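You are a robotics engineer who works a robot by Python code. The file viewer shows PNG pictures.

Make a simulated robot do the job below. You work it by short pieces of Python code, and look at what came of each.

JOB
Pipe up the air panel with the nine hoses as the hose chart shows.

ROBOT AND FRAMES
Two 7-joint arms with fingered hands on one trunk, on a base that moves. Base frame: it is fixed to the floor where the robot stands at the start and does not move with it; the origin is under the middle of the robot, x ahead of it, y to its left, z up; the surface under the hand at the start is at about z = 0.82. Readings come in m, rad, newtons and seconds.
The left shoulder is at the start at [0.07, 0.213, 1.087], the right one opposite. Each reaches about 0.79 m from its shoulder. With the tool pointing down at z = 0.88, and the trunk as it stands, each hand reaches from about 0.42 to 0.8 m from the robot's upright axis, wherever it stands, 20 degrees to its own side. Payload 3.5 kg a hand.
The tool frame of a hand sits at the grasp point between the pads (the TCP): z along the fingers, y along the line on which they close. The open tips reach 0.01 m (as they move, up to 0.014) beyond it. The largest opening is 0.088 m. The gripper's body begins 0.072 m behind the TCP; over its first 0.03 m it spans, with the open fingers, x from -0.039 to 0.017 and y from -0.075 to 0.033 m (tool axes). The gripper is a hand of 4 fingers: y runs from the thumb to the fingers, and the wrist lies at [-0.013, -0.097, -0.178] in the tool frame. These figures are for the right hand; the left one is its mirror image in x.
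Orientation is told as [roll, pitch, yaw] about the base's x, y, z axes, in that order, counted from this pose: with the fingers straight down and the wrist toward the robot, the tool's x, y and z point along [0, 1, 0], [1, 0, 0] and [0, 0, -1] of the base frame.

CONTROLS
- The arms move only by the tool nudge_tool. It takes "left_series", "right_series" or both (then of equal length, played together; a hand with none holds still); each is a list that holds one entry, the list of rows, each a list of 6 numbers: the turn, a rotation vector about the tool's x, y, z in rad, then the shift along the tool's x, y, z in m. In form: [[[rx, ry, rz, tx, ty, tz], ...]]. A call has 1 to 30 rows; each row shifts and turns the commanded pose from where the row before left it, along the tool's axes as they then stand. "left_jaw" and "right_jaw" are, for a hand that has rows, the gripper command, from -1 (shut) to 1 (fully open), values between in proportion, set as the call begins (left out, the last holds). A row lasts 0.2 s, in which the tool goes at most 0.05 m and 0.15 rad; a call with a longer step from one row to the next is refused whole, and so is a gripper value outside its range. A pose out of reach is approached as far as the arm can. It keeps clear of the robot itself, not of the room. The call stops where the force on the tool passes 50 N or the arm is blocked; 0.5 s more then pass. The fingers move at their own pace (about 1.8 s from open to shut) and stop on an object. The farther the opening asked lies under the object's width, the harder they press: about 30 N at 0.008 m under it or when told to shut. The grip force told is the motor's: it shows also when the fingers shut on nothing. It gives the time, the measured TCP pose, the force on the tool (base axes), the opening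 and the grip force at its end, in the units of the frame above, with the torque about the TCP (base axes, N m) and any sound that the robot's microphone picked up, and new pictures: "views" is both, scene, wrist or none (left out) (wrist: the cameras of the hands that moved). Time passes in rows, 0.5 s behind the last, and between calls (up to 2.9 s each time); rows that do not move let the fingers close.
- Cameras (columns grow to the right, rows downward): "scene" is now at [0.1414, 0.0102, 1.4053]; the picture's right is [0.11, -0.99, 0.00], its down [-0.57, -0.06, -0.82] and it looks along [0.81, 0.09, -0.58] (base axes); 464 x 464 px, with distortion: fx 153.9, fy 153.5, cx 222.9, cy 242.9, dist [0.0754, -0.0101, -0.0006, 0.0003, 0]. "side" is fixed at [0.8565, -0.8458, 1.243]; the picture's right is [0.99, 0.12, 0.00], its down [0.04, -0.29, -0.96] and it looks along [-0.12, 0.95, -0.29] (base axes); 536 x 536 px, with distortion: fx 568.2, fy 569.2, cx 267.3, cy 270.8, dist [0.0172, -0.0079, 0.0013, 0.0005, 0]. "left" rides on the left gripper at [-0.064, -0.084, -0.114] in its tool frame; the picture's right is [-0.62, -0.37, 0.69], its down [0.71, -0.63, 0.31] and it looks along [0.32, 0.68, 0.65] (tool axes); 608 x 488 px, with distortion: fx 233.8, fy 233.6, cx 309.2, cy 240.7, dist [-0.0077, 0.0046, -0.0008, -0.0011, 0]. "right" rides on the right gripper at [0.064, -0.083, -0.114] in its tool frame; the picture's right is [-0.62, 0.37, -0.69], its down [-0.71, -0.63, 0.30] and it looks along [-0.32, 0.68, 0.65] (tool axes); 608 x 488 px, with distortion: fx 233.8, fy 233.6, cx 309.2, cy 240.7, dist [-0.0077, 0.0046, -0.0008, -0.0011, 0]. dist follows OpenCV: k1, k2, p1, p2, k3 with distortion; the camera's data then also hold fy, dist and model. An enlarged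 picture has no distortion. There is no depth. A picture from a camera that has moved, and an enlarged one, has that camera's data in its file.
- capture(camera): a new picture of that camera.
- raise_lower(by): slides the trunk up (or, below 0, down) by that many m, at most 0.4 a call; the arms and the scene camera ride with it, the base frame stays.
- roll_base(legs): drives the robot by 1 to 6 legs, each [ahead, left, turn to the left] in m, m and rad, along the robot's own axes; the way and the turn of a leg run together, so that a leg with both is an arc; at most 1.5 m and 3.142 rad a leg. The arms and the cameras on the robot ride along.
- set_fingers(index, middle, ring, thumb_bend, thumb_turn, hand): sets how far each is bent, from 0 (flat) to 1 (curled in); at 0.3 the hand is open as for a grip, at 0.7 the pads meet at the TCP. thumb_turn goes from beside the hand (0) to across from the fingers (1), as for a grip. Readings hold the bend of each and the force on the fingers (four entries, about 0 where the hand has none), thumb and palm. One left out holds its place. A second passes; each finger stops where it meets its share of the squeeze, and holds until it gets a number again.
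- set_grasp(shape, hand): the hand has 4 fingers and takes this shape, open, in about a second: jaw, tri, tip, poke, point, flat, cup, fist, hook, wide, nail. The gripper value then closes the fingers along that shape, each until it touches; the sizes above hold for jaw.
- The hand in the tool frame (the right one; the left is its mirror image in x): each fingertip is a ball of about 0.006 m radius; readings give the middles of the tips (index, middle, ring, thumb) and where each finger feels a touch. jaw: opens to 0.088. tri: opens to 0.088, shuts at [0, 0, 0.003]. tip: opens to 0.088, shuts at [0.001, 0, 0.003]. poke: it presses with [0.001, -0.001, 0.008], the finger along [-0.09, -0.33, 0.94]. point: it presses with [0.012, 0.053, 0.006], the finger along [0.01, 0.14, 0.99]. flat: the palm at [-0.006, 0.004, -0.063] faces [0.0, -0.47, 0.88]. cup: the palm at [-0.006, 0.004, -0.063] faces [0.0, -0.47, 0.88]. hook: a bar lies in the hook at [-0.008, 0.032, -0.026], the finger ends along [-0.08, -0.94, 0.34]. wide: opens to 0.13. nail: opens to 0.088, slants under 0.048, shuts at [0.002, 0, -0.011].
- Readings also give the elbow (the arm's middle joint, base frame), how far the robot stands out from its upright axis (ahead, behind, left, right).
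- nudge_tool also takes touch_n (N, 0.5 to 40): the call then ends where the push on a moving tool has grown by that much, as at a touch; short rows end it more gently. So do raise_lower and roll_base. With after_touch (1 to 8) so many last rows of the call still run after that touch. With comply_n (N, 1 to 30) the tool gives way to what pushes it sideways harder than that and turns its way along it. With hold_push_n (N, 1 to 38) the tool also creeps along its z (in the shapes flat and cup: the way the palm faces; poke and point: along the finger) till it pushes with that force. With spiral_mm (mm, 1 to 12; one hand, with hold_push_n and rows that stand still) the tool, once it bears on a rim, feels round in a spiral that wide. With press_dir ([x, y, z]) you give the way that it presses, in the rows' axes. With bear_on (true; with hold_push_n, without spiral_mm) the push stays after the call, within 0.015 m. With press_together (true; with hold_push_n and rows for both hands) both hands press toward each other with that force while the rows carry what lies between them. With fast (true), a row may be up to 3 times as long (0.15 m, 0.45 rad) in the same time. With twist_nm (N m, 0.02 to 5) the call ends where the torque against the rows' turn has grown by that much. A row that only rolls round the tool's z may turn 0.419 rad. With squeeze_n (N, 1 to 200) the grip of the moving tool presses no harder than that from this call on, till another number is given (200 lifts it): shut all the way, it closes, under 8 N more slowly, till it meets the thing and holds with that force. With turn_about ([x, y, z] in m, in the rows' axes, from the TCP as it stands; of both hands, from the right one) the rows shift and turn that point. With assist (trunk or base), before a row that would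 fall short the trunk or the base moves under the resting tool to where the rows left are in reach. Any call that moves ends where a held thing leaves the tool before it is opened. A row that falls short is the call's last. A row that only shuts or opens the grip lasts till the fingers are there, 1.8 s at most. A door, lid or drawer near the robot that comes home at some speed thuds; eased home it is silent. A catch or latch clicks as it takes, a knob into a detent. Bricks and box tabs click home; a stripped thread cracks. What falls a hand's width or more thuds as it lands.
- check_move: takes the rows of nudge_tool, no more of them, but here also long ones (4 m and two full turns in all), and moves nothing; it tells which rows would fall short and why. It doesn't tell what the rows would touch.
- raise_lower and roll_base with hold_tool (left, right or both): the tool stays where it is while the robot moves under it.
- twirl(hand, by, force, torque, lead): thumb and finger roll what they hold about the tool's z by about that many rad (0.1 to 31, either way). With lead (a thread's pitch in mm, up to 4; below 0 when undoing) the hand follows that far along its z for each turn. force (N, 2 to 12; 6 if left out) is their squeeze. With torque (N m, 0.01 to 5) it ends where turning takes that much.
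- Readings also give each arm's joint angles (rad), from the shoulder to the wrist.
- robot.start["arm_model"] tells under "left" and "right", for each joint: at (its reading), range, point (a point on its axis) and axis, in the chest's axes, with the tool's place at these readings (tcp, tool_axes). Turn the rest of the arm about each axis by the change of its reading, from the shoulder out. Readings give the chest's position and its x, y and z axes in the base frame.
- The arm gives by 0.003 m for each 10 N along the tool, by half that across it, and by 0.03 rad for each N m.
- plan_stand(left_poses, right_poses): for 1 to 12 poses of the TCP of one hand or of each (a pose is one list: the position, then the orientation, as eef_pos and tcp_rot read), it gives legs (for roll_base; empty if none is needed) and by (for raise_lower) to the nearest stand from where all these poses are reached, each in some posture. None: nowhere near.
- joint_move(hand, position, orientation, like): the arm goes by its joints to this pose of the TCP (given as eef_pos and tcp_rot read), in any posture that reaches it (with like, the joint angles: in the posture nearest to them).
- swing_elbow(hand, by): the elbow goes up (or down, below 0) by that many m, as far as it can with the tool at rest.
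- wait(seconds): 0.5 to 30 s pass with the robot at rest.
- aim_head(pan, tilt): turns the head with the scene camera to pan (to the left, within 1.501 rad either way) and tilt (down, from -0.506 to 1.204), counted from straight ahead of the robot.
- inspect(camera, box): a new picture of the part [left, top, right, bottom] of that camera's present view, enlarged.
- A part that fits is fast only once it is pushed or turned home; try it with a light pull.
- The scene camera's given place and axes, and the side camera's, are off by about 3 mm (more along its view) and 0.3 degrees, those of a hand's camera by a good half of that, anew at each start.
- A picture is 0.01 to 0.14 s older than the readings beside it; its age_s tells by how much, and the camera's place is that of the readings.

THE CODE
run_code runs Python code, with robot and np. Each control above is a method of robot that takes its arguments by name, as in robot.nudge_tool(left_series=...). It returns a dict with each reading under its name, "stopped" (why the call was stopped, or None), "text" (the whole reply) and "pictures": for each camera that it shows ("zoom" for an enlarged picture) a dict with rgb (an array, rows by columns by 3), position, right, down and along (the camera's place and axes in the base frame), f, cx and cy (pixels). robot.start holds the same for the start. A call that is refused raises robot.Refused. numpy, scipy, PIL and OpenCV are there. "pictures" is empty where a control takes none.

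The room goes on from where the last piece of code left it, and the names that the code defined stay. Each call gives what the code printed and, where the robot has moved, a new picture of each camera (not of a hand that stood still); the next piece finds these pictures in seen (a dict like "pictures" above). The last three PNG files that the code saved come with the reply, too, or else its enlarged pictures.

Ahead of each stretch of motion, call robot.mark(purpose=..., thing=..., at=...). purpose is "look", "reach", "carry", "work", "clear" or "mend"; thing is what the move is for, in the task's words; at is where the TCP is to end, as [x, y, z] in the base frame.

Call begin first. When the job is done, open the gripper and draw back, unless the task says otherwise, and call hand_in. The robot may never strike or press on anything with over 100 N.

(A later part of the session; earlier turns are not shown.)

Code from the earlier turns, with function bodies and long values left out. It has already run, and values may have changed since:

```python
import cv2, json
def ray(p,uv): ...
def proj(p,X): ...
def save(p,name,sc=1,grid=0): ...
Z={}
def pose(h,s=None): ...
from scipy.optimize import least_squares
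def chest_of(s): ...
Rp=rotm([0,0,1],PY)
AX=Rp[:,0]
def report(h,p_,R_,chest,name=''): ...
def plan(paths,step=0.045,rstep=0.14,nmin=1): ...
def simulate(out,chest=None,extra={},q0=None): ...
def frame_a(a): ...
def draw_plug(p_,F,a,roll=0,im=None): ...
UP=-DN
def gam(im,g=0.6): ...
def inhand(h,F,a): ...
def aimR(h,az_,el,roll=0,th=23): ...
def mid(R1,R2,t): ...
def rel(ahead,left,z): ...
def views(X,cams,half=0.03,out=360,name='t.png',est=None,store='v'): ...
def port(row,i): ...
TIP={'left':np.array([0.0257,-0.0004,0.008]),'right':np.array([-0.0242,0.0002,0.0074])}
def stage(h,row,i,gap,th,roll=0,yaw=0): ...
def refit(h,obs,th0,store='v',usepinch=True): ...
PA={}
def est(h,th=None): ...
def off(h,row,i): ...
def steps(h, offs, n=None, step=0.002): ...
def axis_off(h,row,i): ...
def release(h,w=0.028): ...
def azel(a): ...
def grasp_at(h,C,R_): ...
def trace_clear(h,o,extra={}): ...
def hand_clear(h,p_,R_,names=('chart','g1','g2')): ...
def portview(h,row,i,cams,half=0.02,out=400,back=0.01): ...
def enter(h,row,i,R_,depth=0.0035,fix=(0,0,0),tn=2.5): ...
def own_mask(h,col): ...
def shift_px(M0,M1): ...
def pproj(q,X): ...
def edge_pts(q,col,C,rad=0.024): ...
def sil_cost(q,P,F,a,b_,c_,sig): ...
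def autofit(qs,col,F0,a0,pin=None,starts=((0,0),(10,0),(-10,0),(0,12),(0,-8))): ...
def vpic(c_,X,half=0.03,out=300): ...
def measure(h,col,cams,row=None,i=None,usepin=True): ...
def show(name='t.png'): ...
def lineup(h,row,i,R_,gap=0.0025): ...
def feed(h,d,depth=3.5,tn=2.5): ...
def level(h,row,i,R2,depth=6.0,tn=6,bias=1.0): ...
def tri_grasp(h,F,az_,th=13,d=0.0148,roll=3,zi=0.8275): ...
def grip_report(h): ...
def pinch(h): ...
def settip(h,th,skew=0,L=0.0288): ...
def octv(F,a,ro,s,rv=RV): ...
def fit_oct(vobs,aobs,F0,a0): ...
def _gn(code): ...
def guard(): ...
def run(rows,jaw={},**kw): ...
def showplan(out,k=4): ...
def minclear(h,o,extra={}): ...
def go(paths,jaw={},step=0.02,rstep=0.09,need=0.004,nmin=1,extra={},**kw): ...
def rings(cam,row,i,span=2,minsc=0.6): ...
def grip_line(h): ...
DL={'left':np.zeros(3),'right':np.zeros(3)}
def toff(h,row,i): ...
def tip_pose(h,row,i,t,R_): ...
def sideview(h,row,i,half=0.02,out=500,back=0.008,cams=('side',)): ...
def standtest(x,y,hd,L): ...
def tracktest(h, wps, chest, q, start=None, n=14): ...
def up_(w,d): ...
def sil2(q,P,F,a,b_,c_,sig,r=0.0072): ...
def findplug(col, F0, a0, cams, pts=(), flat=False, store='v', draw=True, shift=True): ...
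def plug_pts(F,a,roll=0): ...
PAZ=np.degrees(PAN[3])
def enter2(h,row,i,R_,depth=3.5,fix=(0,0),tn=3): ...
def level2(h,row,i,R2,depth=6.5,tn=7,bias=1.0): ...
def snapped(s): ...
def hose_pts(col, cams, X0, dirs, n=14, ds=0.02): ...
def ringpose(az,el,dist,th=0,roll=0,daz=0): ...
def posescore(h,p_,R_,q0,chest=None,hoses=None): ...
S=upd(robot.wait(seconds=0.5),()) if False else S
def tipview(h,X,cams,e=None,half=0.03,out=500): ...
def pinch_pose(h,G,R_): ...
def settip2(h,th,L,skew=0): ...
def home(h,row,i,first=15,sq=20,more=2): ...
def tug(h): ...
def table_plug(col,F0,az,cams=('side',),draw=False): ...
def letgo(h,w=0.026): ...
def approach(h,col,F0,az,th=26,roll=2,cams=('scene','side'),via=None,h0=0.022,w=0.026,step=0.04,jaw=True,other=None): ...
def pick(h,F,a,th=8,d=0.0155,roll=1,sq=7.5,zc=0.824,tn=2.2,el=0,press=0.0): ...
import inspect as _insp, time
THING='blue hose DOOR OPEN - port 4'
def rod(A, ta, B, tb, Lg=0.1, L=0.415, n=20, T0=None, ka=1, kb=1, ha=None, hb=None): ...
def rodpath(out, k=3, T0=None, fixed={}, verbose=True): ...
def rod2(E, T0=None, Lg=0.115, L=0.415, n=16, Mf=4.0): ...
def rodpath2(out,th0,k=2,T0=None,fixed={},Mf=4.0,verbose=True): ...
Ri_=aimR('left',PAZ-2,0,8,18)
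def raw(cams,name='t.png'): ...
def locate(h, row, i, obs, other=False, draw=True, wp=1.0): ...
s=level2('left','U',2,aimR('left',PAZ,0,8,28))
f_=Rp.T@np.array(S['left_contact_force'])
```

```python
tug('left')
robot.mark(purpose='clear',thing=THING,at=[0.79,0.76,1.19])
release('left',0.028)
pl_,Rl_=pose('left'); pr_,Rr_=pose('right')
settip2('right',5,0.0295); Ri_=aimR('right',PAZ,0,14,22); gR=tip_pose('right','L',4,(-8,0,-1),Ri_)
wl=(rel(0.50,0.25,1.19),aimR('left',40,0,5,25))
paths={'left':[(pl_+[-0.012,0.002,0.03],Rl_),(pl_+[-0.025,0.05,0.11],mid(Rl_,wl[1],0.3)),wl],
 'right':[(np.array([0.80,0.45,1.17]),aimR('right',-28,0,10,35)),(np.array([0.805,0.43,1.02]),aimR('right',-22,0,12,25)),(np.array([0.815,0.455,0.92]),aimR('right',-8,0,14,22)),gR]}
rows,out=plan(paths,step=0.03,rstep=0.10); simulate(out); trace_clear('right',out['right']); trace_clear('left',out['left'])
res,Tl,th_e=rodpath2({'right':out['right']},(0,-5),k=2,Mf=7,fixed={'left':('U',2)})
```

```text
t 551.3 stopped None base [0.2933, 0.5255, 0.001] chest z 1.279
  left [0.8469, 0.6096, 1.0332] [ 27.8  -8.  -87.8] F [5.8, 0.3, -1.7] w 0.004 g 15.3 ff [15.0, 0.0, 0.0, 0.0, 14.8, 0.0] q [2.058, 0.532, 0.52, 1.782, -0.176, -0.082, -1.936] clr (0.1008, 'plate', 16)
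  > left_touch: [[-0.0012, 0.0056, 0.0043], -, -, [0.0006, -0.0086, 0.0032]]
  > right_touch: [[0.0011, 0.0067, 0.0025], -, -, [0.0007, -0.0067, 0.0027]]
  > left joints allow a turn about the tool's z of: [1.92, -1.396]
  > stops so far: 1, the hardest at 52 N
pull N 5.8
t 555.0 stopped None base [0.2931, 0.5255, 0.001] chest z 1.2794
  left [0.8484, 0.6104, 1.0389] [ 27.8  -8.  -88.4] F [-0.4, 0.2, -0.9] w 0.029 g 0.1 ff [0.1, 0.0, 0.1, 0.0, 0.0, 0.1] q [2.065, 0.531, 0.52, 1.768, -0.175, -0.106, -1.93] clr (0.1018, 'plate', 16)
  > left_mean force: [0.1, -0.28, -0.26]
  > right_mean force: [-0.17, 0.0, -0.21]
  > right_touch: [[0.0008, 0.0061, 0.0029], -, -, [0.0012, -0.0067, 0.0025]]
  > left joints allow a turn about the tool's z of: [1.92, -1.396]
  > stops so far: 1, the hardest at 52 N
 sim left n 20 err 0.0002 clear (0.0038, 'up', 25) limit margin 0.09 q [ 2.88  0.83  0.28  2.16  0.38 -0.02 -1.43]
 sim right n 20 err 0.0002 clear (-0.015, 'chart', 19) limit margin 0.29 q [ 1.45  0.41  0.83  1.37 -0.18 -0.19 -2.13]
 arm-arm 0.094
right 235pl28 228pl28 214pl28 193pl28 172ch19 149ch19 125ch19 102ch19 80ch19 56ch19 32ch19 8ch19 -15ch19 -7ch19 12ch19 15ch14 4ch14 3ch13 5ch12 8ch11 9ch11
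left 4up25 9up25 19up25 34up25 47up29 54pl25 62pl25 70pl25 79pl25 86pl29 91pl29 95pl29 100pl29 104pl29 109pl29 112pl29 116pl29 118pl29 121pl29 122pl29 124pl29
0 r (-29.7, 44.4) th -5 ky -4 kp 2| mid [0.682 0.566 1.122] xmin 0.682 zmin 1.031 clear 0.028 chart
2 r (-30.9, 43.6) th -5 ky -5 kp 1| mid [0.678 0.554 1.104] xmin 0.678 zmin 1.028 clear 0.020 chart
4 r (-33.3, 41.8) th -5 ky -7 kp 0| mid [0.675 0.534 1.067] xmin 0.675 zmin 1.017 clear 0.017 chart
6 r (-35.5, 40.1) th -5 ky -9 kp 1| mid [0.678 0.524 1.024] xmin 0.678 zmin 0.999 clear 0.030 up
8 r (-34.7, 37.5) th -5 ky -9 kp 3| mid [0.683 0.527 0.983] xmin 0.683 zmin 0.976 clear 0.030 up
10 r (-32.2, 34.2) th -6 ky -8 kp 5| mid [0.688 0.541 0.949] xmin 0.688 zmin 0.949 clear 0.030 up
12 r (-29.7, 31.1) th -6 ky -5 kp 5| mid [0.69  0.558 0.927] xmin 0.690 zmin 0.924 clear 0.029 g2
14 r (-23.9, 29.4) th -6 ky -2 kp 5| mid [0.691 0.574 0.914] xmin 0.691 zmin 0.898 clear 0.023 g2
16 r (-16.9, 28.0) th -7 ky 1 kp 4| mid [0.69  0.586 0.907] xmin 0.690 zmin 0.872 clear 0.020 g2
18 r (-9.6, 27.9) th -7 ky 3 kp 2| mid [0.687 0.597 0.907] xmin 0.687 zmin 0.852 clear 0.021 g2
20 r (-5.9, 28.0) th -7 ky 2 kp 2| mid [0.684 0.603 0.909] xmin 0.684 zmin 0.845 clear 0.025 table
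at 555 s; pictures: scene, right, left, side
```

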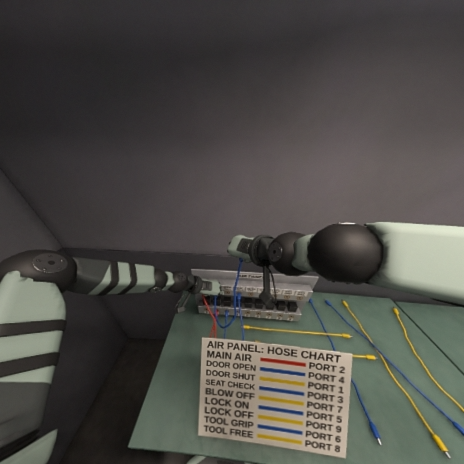

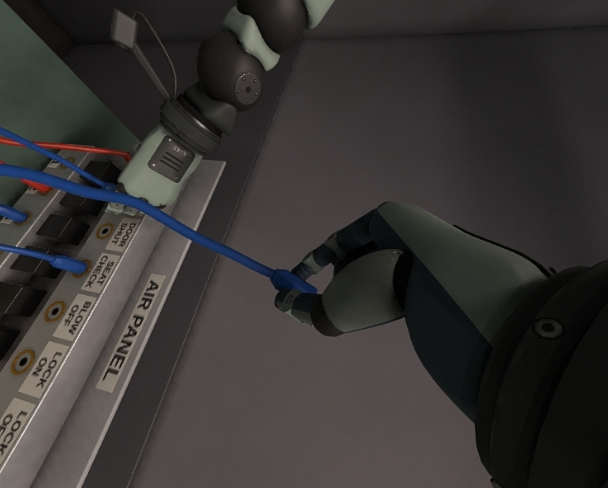

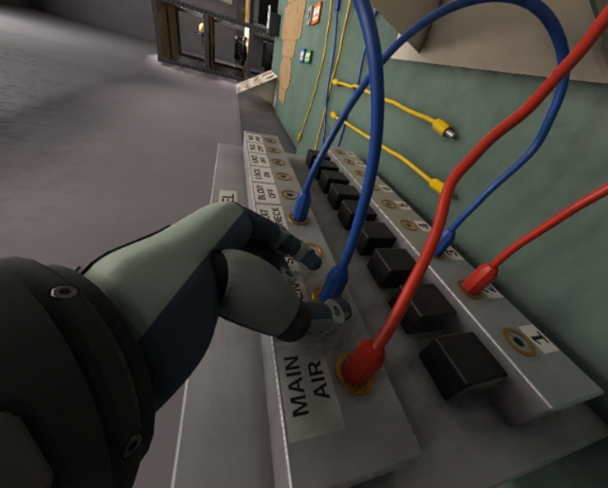

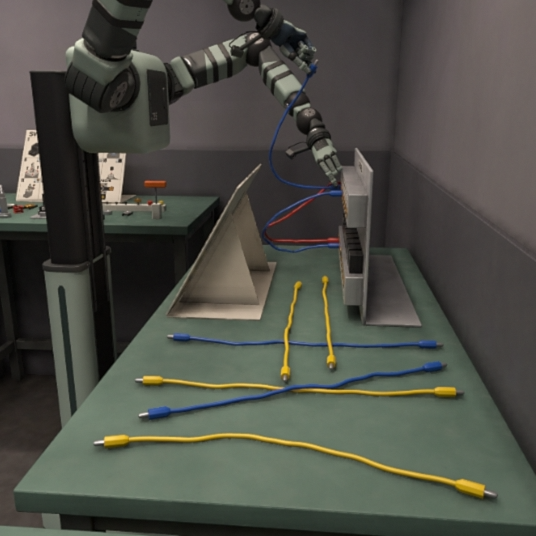

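```python
q0_=np.array(S['right_joint angles']); ch_=chest_of(S)
for roll_ in (6,14,22):
  for lean_ in (12,20,28):
    Rr2=aimR('right',PAZ,0,roll_,lean_); g_=tip_pose('right','L',4,(-8,0,-1),Rr2); Rh=aimR('right',PAZ,0,roll_,28); gh=pinch_pose('right',port('L',4)-AX*0.0155,Rh)
    print(roll_,lean_,end=' ')
    tracktest('right',[(np.array([0.81,0.45,1.17]),aimR('right',-20,0,10,28)),(np.array([0.82,0.44,1.04]),aimR('right',-10,0,12,20)),(np.array([0.825,0.46,0.94]),aimR('right',-2,0,roll_,lean_)),g_,gh],ch_,q0_,n=8)
```

```text
6 12    right [112pl29 e0 m0.39] [22ch19 e0 m0.44] [18up23 e0 m0.70] [13up17 e0 m0.73] [10so25 e0 m0.74] [ 1.51  0.37  0.84  1.4  -0.07 -0.05 -2.19]
6 20    right [112pl29 e0 m0.39] [22ch19 e0 m0.44] [19ch19 e0 m0.68] [22lo25 e0 m0.77] [10so25 e0 m0.77] [ 1.51  0.38  0.84  1.4  -0.06 -0.05 -2.2 ]
6 28    right [112pl29 e0 m0.39] [22ch19 e0 m0.44] [17ch19 e0 m0.67] [11ch12 e0 m0.77] [10so25 e0 m0.78] [ 1.5   0.38  0.85  1.4  -0.06 -0.05 -2.2 ]
14 12    right [112pl29 e0 m0.39] [22ch19 e0 m0.44] [19up23 e0 m0.70] [15up17 e0 m0.78] [8ch11 e0 m0.78] [ 1.43  0.43  0.88  1.36 -0.19 -0.14 -2.22]
14 20    right [112pl29 e0 m0.39] [22ch19 e0 m0.44] [18ch19 e0 m0.69] [12ch11 e0 m0.82] [8ch11 e0 m0.78] [ 1.42  0.43  0.88  1.36 -0.19 -0.14 -2.22]
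14 28    right [112pl29 e0 m0.39] [22ch19 e0 m0.44] [14ch14 e0 m0.67] [-8ch11 e0 m0.75] [-5ch11 e0 m0.76] [ 1.42  0.43  0.88  1.36 -0.19 -0.14 -2.22]
22 12    right [112pl29 e0 m0.39] [22ch19 e0 m0.44] [20up23 e0 m0.70] [6ch10 e0 m0.82] [-14ch10 e0 m0.78] [ 1.33  0.47  0.93  1.29 -0.31 -0.25 -2.22]
22 20    right [112pl29 e0 m0.39] [22ch19 e0 m0.44] [13ch13 e0 m0.69] [-9ch10 e0 m0.86] [-13ch10 e0 m0.79] [ 1.33  0.47  0.92  1.29 -0.32 -0.24 -2.22]
22 28    right [112pl29 e0 m0.39] [22ch19 e0 m0.44] [-9ch13 e0 m0.67] [-26ch10 e0 m0.75] [-24ch10 e0 m0.76] [ 1.33  0.46  0.92  1.29 -0.32 -0.24 -2.21]
at 555 s; pictures: none, as the robot has not moved
```

```python
settip2('right',-5,0.0295); Ri_=aimR('right',PAZ+2,0,9,16); gR=tip_pose('right','L',4,(-8,0,-1),Ri_)
paths={'left':[(pl_+[-0.012,0.002,0.03],Rl_),(pl_+[-0.025,0.05,0.11],mid(Rl_,wl[1],0.3)),wl],
 'right':[(np.array([0.805,0.455,1.18]),aimR('right',-20,0,9,28)),(np.array([0.82,0.44,1.045]),aimR('right',-10,0,10,20)),(np.array([0.823,0.445,0.96]),aimR('right',-5,0,9,17)),(np.array([0.823,0.475,0.895]),aimR('right',1,0,9,16)),gR]}
rows,out=plan(paths,step=0.028,rstep=0.10); simulate(out); trace_clear('right',out['right'])
res,Tl,th_e=rodpath2({'right':out['right']},(0,-5),k=4,Mf=7,fixed={'left':('U',2)})
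robot.mark(purpose='carry',thing=THING,at=gR[0].tolist())
s=go(paths,step=0.028,rstep=0.10,need=0.003); grip_report('right')
sideview('right','L',4,cams=('side','right','left'),back=0.018,half=0.03)
```

```text
sim left n 21 err 0.0002 clear (0.0038, 'up', 25) limit margin 0.09 q [ 2.88  0.83  0.28  2.16  0.38 -0.02 -1.43]
 sim right n 21 err 0.0002 clear (0.0175, 'low', 25) limit margin 0.39 q [ 1.47  0.36  0.86  1.28 -0.01 -0.32 -2.09]
 arm-arm 0.095
right 235pl28 228pl28 216pl28 196pl28 177pl28 156pl29 136pl29 117pl29 99pl29 83pl25 64ch19 46ch19 30ch19 21ch19 24up25 23up25 27up23 28up23 29up17 26lo25 20lo25 18lo25
0 r (-29.7, 44.4) th -5 ky -4 kp 2| mid [0.682 0.566 1.122] xmin 0.682 zmin 1.031 clear 0.028 chart
4 r (-27.6, 38.3) th -5 ky -6 kp 1| mid [0.675 0.535 1.073] xmin 0.675 zmin 1.020 clear 0.016 chart
8 r (-23.1, 30.9) th -5 ky -7 kp 3| mid [0.679 0.523 1.   ] xmin 0.679 zmin 0.986 clear 0.030 up
12 r (-15.1, 25.6) th -6 ky -5 kp 6| mid [0.688 0.545 0.941] xmin 0.688 zmin 0.941 clear 0.030 up
16 r (-7.9, 22.7) th -6 ky 1 kp 5| mid [0.688 0.57  0.915] xmin 0.688 zmin 0.891 clear 0.020 g2
20 r (-0.5, 22.0) th -6 ky 3 kp 2| mid [0.682 0.593 0.912] xmin 0.681 zmin 0.851 clear 0.016 g2
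21 r (0.0, 22.2) th -7 ky 3 kp 2| mid [0.681 0.595 0.913] xmin 0.681 zmin 0.850 clear 0.020 g2
t 560.5 stopped None base [0.2931, 0.5255, 0.001] chest z 1.2794
  left [0.7863, 0.7756, 1.1851] [ 24.9  -5.1 -49.7] F [0.5, 0.2, 0.4] w 0.029 g 0.1 ff [0.0, 0.1, 0.1, 0.0, 0.1, 0.0] q [2.901, 0.834, 0.267, 2.196, 0.386, 0.005, -1.421] clr (0.278, 'chart', 16)
  right [0.8311, 0.5108, 0.878] [-15.9  -8.7  93.4] F [0.6, 0.2, -0.6] w 0.01 g 7.6 ff [6.7, 0.0, 0.0, 0.1, 6.7, 0.1] q [1.48, 0.351, 0.836, 1.288, -0.031, -0.307, -2.079] clr (0.0309, 'chart', 11)
  > right_touch: [[0.0005, 0.0064, 0.0028], -, -, [0.0006, -0.0077, 0.0032]]
  > left joints allow a turn about the tool's z of: [2.269, -4.712]
  > right joints allow a turn about the tool's z of: [3.84, -2.269]
  > stops so far: 1, the hardest at 52 N
  off plan mm [-6.5 -0.4 -4.9] deg 0.3
  off plan mm [ 0.8 -1.1 -4.9] deg 0.4
 tips [[1.5, 8.9, 2.1], [-6.1, -2.5, -49.5], [1.0, -12.1, 2.5]] touch [[0.5, 6.4, 2.8], None, [0.6, -7.7, 3.2]]
at 561 s; pictures: scene, right, left, side, t.png
```

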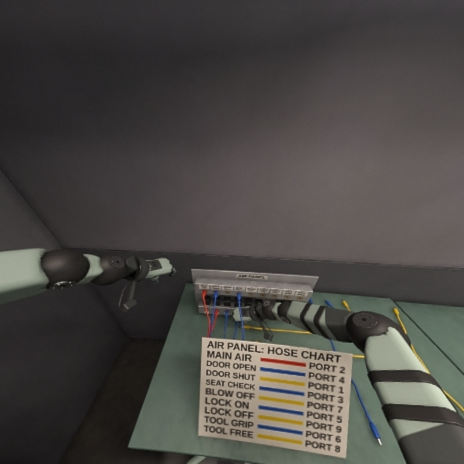

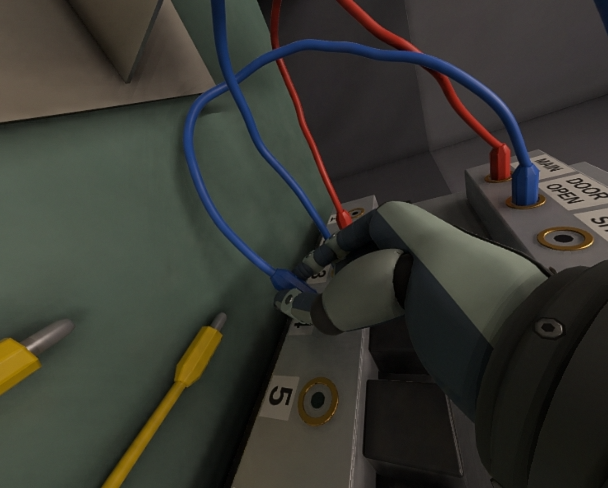

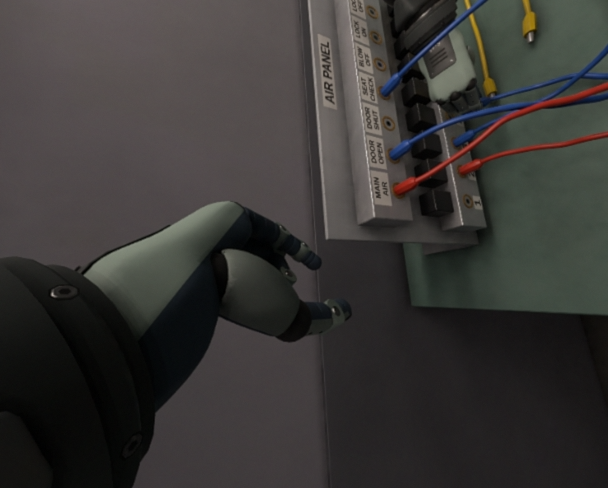

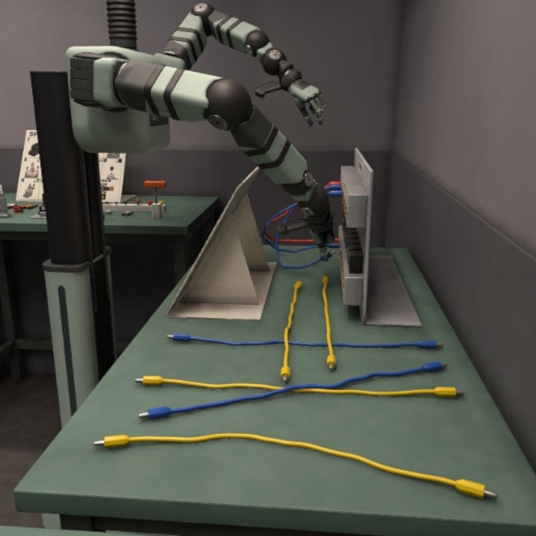

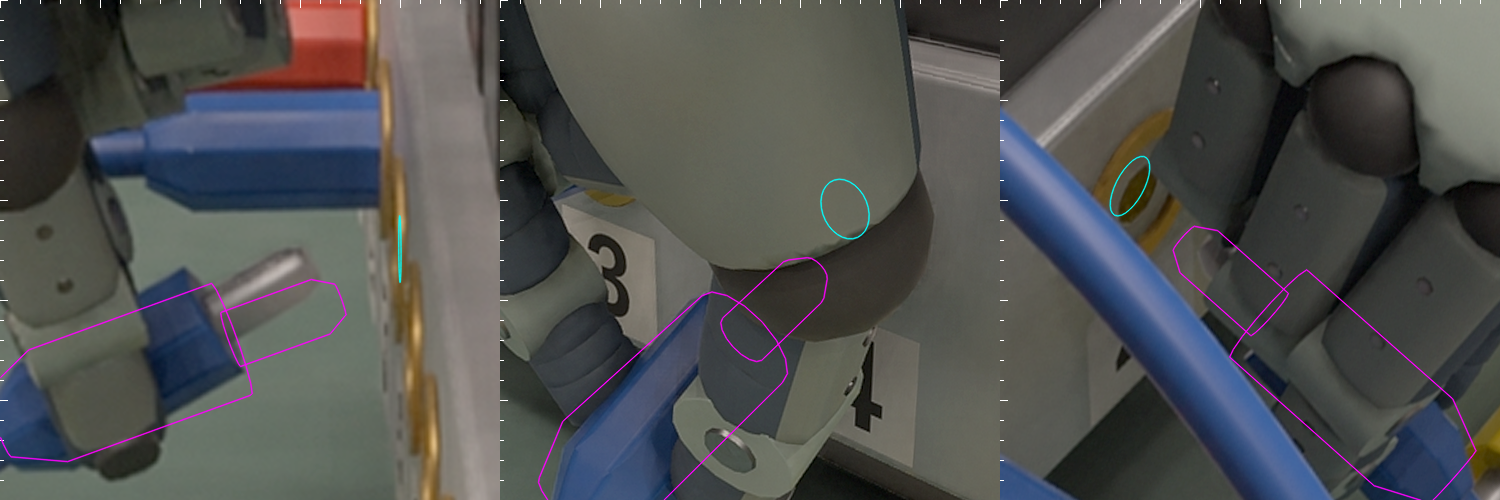

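```python
def wviews(h,cams,half=0.016,back=0.02):
    F0,a0=est(h); L=[]
    for c in cams:
        views(F0-a0*back,[c],half=half,out=600,name=None,store='w'); im=gam(Z['w_'+c]['rgb'],0.6).copy()
        for k in range(0,600,20): im[:4+4*(k%100==0),k]=255; im[k,:4+4*(k%100==0)]=255
        L.append(im)
    save(np.hstack(L),'w.png')
settip2('right',-15,0.0295)
raw(('side','right','left'),'a.png'); wviews('right',('right','left'),half=0.018)
```

```text
at 561 s; pictures: a.png, w.png
```

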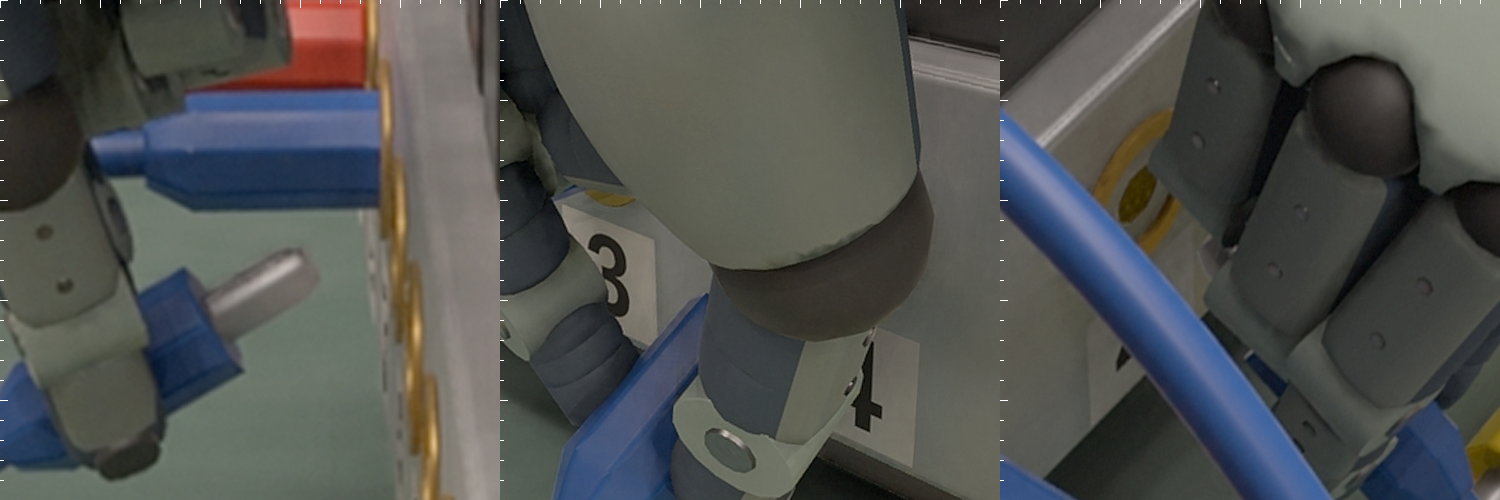

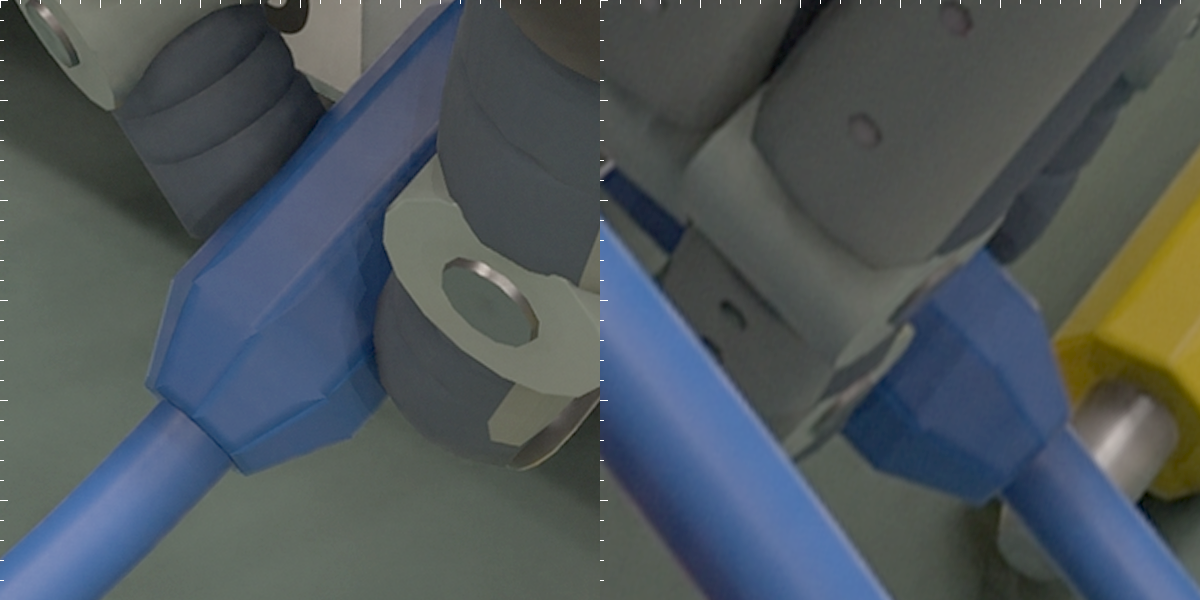

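```python
locate('right','L',4,[('side',(313,266),0.014),('side',(219,322),0),('w_right',(198,428),-0.0298),('w_right',((175,279),(441,1)),'dir'),('w_right',((247,333),(432,135)),'dir'),('w_left',(436,460),-0.0298)])
q0_=np.array(S['right_joint angles'])
for lean_ in (6,9,12,16):
    R_=aimR('right',PAZ+2,0,9,lean_); g_=tip_pose('right','L',4,(3.5,0,1),R_); print(lean_,azel(R_@PA['right']),posescore('right',*g_,q0_)[:2])
```

```text
rings right U2(-3.2,-1.6|0.60) U3(-2.2,-1.8|0.81) L5(-1.4,-0.8|0.79)
 rings left U2(-0.8,-1.2|0.63) U3(-1.4,-2.0|0.80) U4(-1.6,-1.6|0.62) U5(-2.2,-2.0|0.77) U6(-2.6,-2.0|0.74)
right F_tool [-14.1  -1.1  -0.3] tip_tool [-27.6  -0.9  -3.9] theta -15.2  skew 0.6
  chi 2.7 hand offset [-0.9  1.1  0.8] grip centre behind front 15.2 tip sd [0.3 1.2 0.5]
tip to port (in, left, up) mm [-10.1  -1.   -1.7] plug yaw -2.8 pitch 30.8
6 (0.9, 21.0) (3.942047853392903e-06, (-0.0146, 'up', 16))
9 (0.4, 24.0) (0.0001140214633912522, (-0.0056, 'up', 16))
12 (-0.1, 27.0) (3.979783162676023e-05, (0.0017, 'up', 17))
16 (-0.9, 30.9) (8.360832839384208e-06, (0.0051, 'low', 25))
at 561 s; pictures: t.png
```

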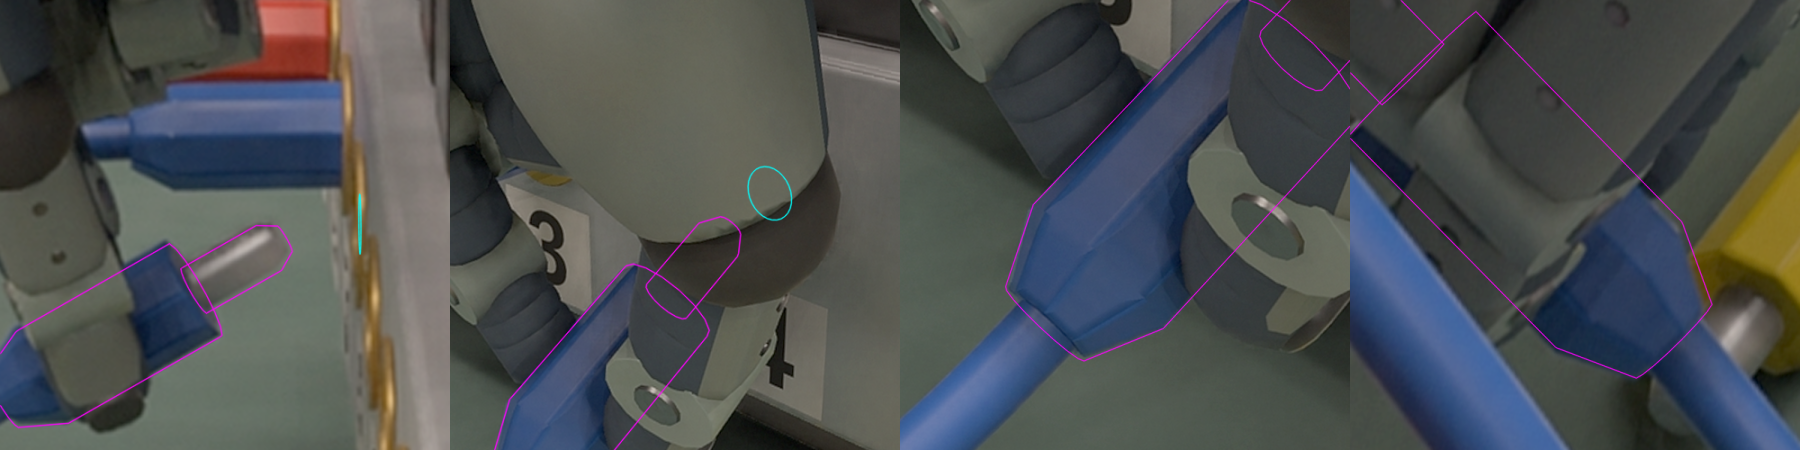

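```python
Ri_=aimR('right',PAZ+4,0,9,14.5)
enter2('right','L',4,Ri_,depth=3.0)
sideview('right','L',4,cams=('side',),back=0.012,half=0.025)
```

```text
t 562.1 stopped None base [0.2931, 0.5255, 0.001] chest z 1.2782
  right [0.8395, 0.511, 0.8786] [-14.8  -9.1  96.1] F [0.4, -1.3, -0.4] w 0.0099 g 6.7 ff [6.6, 0.0, 0.0, 0.0, 6.8, 0.0] q [1.473, 0.319, 0.834, 1.201, -0.03, -0.415, -2.079] clr (0.0166, 'up', 16)
  > right_touch: [[0.0014, 0.0056, 0.0028], -, -, [0.0006, -0.008, 0.0031]]
  > right joints allow a turn about the tool's z of: [3.84, -1.396]
  > stops so far: 1, the hardest at 52 N
  off plan mm [ 1.1  0.1 -1.5] deg 0.4
tip to port (in, left, up) mm [-1.4  0.2 -1.6] plug yaw -0.1 pitch 29.7
t 563.6 stopped None base [0.2931, 0.5255, 0.001] chest z 1.2782
  right [0.8415, 0.5124, 0.8821] [-14.8  -9.1  96. ] F [-0.4, -1.3, -0.8] w 0.0099 g 7.6 ff [7.0, 0.0, 0.1, 0.0, 7.6, 0.0] q [1.477, 0.314, 0.834, 1.185, -0.026, -0.428, -2.072] clr (0.0126, 'up', 16)
  > right_touch: [[0.0011, 0.0059, 0.003], -, -, [0.0001, -0.0087, 0.0016]]
  > right joints allow a turn about the tool's z of: [3.84, -1.222]
  > stops so far: 1, the hardest at 52 N
tip to port (in, left, up) mm [0.6 1.4 1.9] plug yaw -0.3 pitch 29.7
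 tips [[1.4, 9.5, 3.3], [-6.1, -2.5, -49.5], [0.2, -12.4, 2.1]] touch [[1.1, 5.9, 3.0], None, [0.1, -8.7, 1.6]]
at 564 s; pictures: scene, right, side, t.png
```

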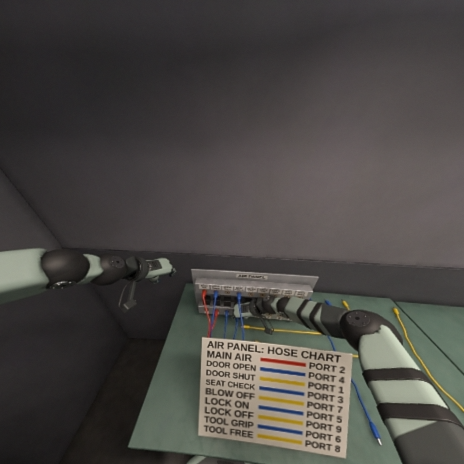

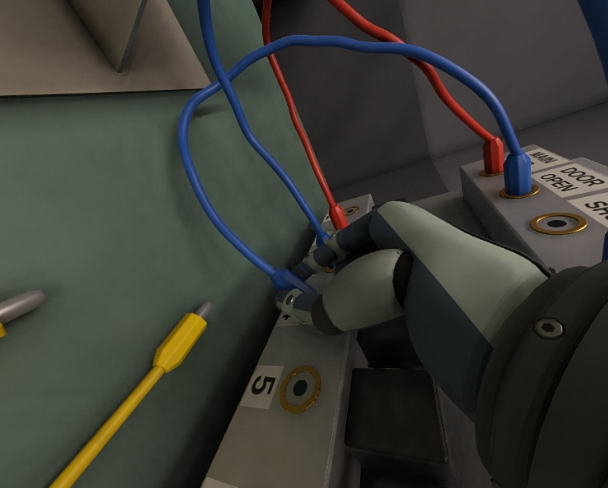

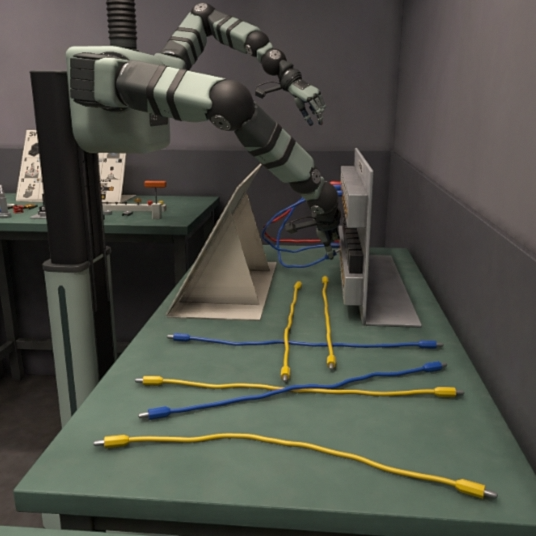

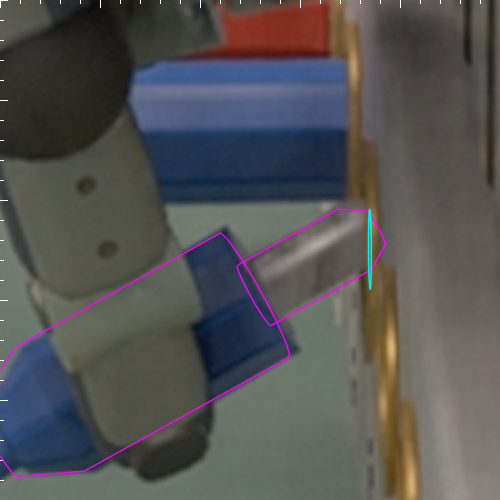

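```python
run(steps('right',[(0.3,-0.7,-1.6),(2.2,0,0.2)],step=0.0016),touch_n=3); toff('right','L',4); grip_report('right')
sideview('right','L',4,cams=('side',),back=0.012,half=0.025)
```

```text
t 566.5 stopped None base [0.2931, 0.5255, 0.001] chest z 1.2782
  right [0.8447, 0.5111, 0.8806] [-14.9  -9.1  96. ] F [-0.4, -0.3, 0.1] w 0.0099 g 6.6 ff [7.1, 0.0, 0.1, 0.1, 7.5, 0.1] q [1.471, 0.311, 0.834, 1.169, -0.03, -0.438, -2.072] clr (0.0107, 'up', 16)
  > right_touch: [[0.001, 0.0054, 0.0029], -, -, [0.0002, -0.0071, 0.0019]]
  > right joints allow a turn about the tool's z of: [3.665, -1.222]
  > stops so far: 1, the hardest at 52 N
tip to port (in, left, up) mm [3.8 0.  0.4] plug yaw -0.3 pitch 29.8
 tips [[1.4, 9.5, 3.3], [-6.1, -2.5, -49.5], [0.2, -12.4, 2.1]] touch [[1.0, 5.4, 2.9], None, [0.2, -7.1, 1.9]]
at 567 s; pictures: scene, side, t.png
```

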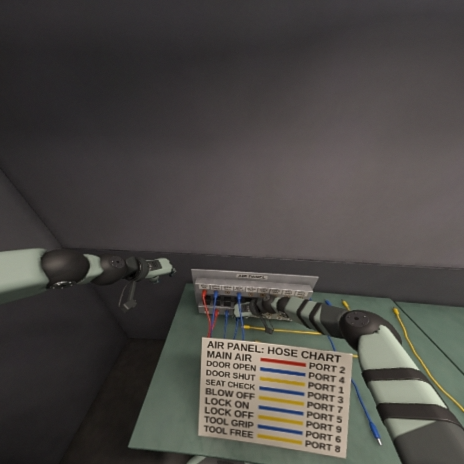

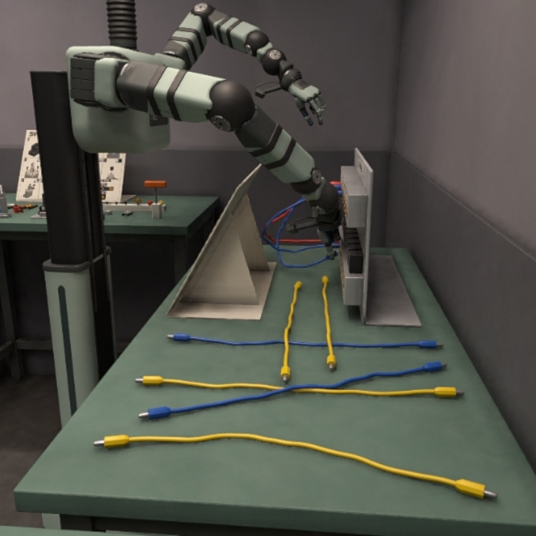

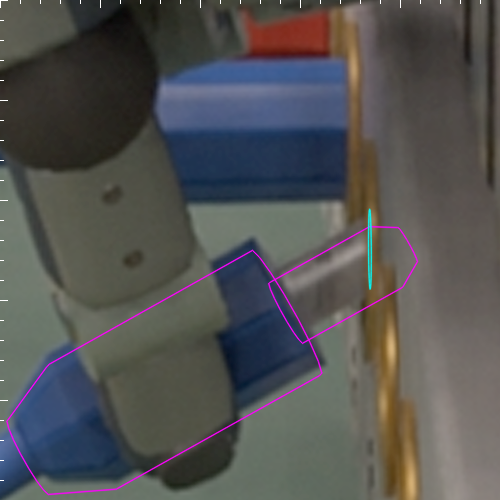

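```python
s=level2('right','L',4,aimR('right',PAZ,0,9,24)); toff('right','L',4)
f_=Rp.T@np.array(S['right_contact_force']); print(f_)
if not s['stopped']:
    ok=home('right','L',4)
sideview('right','L',4,cams=('side',),back=0.012,half=0.025)
```

```text
t 568.5 stopped None base [0.293, 0.5255, 0.001] chest z 1.2758
  right [0.842, 0.5116, 0.8943] [-23.9  -9.1  91.9] F [-1.8, -0.6, -1.0] w 0.01 g 7.4 ff [7.2, 0.0, 0.0, 0.1, 7.4, 0.0] q [1.51, 0.403, 0.848, 1.405, -0.073, -0.136, -2.149] clr (0.0279, 'chart', 12)
  > right_touch: [[0.0013, 0.0064, 0.0028], -, -, [0.0007, -0.0072, 0.0025]]
  > right joints allow a turn about the tool's z of: [3.84, -1.92]
  > stops so far: 1, the hardest at 52 N
tip to port (in, left, up) mm [ 5.4  0.7 -0.2] plug yaw 0.0 pitch 0.0
[-1.8175 -0.5447 -1.    ]
tip to port (in, left, up) mm [ 5.4  0.7 -0.2] plug yaw 0.0 pitch 0.0
t 571.1 stopped None base [0.2929, 0.5255, 0.001] chest z 1.2756
  right [0.8507, 0.5115, 0.8942] [-23.3  -9.1  92. ] F [-13.4, -1.6, -0.3] w 0.0086 g 19.7 ff [19.4, 0.1, 0.0, 0.0, 21.3, 0.0] q [1.501, 0.377, 0.85, 1.337, -0.068, -0.19, -2.128] clr (0.0314, 'chart', 11)
  > right_touch: [[0.001, 0.0067, 0.0027], -, -, [0.0028, -0.0063, 0.0023]]
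  > right joints allow a turn about the tool's z of: [3.665, -1.92]
  > stops so far: 1, the hardest at 52 N
t 572.0 stopped None base [0.293, 0.5255, 0.001] chest z 1.2765
  right [0.8548, 0.5108, 0.8947] [-23.3  -9.1  91.9] F [-14.3, -3.2, 0.0] w 0.0086 g 19.6 ff [19.1, 0.1, 0.0, 0.1, 21.6, 0.0] q [1.496, 0.367, 0.852, 1.307, -0.068, -0.206, -2.122] clr (0.0315, 'up', 16)
  > right_touch: [[0.0009, 0.0073, 0.003], -, -, [0.0016, -0.007, 0.0019]]
  > right joints allow a turn about the tool's z of: [3.665, -1.92]
  > heard: snap
  > stops so far: 1, the hardest at 52 N
 tips [[1.0, 9.0, 3.2], [-5.9, -1.7, -50.2], [1.7, -11.1, 1.3]] touch [[0.9, 7.3, 3.0], None, [1.6, -7.0, 1.9]]
SNAP
at 572 s; pictures: scene, right, side, t.png
```

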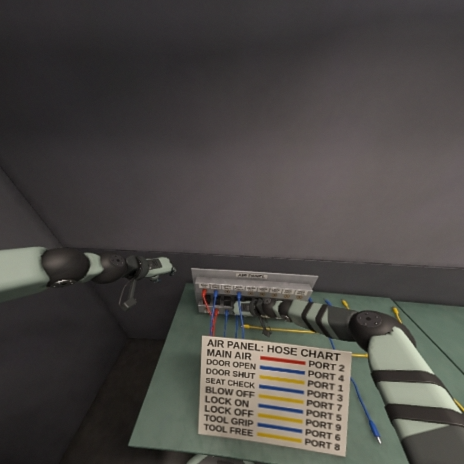

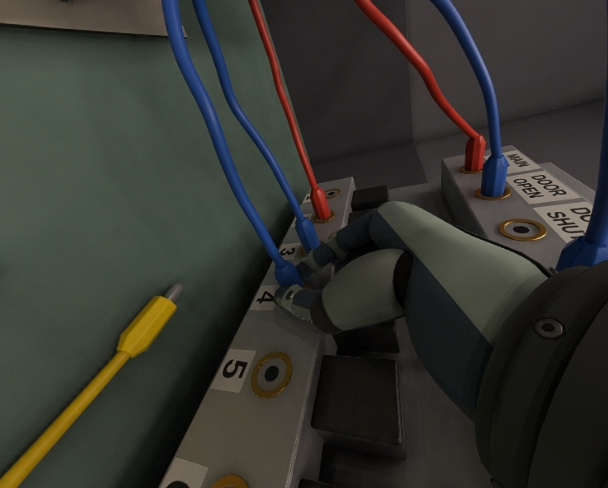

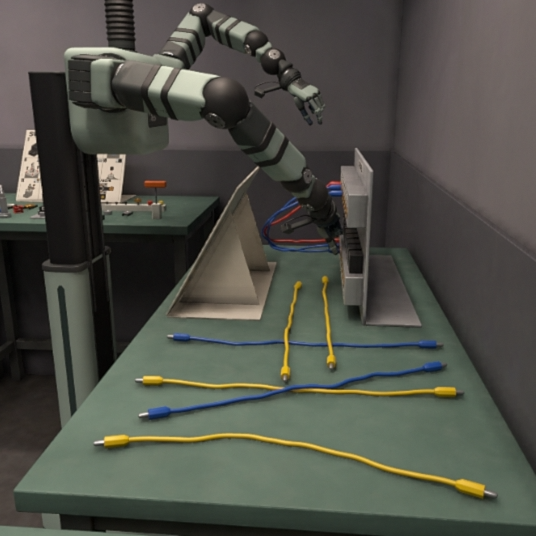

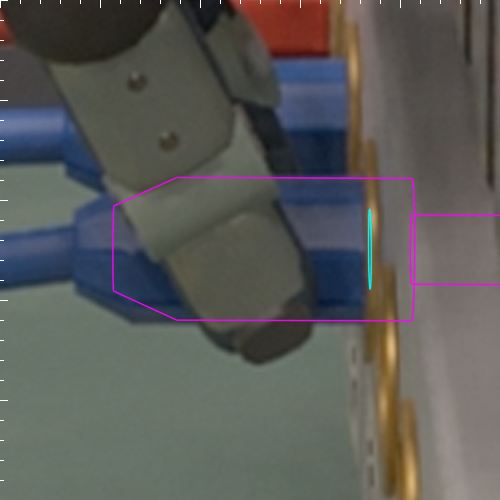

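```python
tug('right')
robot.mark(purpose='clear',thing=THING,at=[0.80,0.30,1.17])
release('right',0.028)
Y2r=table_plug('yellow',np.array([0.785,-0.042,0.827]),-87,cams=('side','scene'),draw=True)
Y2l=table_plug('yellow',np.array([0.774,0.424,0.827]),90,cams=('right','side'))
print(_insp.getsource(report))
```

```text
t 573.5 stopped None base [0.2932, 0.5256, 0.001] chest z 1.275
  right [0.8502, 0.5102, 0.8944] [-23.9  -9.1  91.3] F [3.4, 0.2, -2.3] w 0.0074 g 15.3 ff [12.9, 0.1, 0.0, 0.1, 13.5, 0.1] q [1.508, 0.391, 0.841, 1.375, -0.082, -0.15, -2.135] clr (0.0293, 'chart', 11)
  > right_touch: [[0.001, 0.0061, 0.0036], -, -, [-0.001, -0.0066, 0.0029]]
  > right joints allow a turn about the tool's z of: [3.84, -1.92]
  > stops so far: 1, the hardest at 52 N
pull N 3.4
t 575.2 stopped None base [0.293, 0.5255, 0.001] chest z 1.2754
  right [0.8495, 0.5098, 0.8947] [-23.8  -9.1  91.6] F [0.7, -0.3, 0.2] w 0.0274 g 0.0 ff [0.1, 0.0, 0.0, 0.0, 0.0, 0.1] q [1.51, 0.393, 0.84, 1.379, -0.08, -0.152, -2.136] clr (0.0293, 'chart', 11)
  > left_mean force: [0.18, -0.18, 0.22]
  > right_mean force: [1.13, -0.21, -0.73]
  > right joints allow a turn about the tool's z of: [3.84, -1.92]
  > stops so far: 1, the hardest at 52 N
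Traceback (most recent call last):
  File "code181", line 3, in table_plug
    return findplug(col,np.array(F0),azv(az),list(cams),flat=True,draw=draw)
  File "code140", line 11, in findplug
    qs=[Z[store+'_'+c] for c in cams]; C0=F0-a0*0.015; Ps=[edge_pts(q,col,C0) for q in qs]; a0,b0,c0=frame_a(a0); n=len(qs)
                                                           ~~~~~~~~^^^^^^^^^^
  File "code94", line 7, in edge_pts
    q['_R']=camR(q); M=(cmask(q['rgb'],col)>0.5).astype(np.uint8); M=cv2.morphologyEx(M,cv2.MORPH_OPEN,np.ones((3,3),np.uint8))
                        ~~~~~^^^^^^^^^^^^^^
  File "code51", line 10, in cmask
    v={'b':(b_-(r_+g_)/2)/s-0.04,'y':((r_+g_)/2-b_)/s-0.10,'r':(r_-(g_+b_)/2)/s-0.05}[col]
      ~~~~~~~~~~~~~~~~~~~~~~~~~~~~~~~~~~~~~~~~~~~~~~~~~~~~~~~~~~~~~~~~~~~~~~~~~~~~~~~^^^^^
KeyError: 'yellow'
at 575 s; pictures: scene, right, side, 1401_zoom.png, 1403_zoom.png
```

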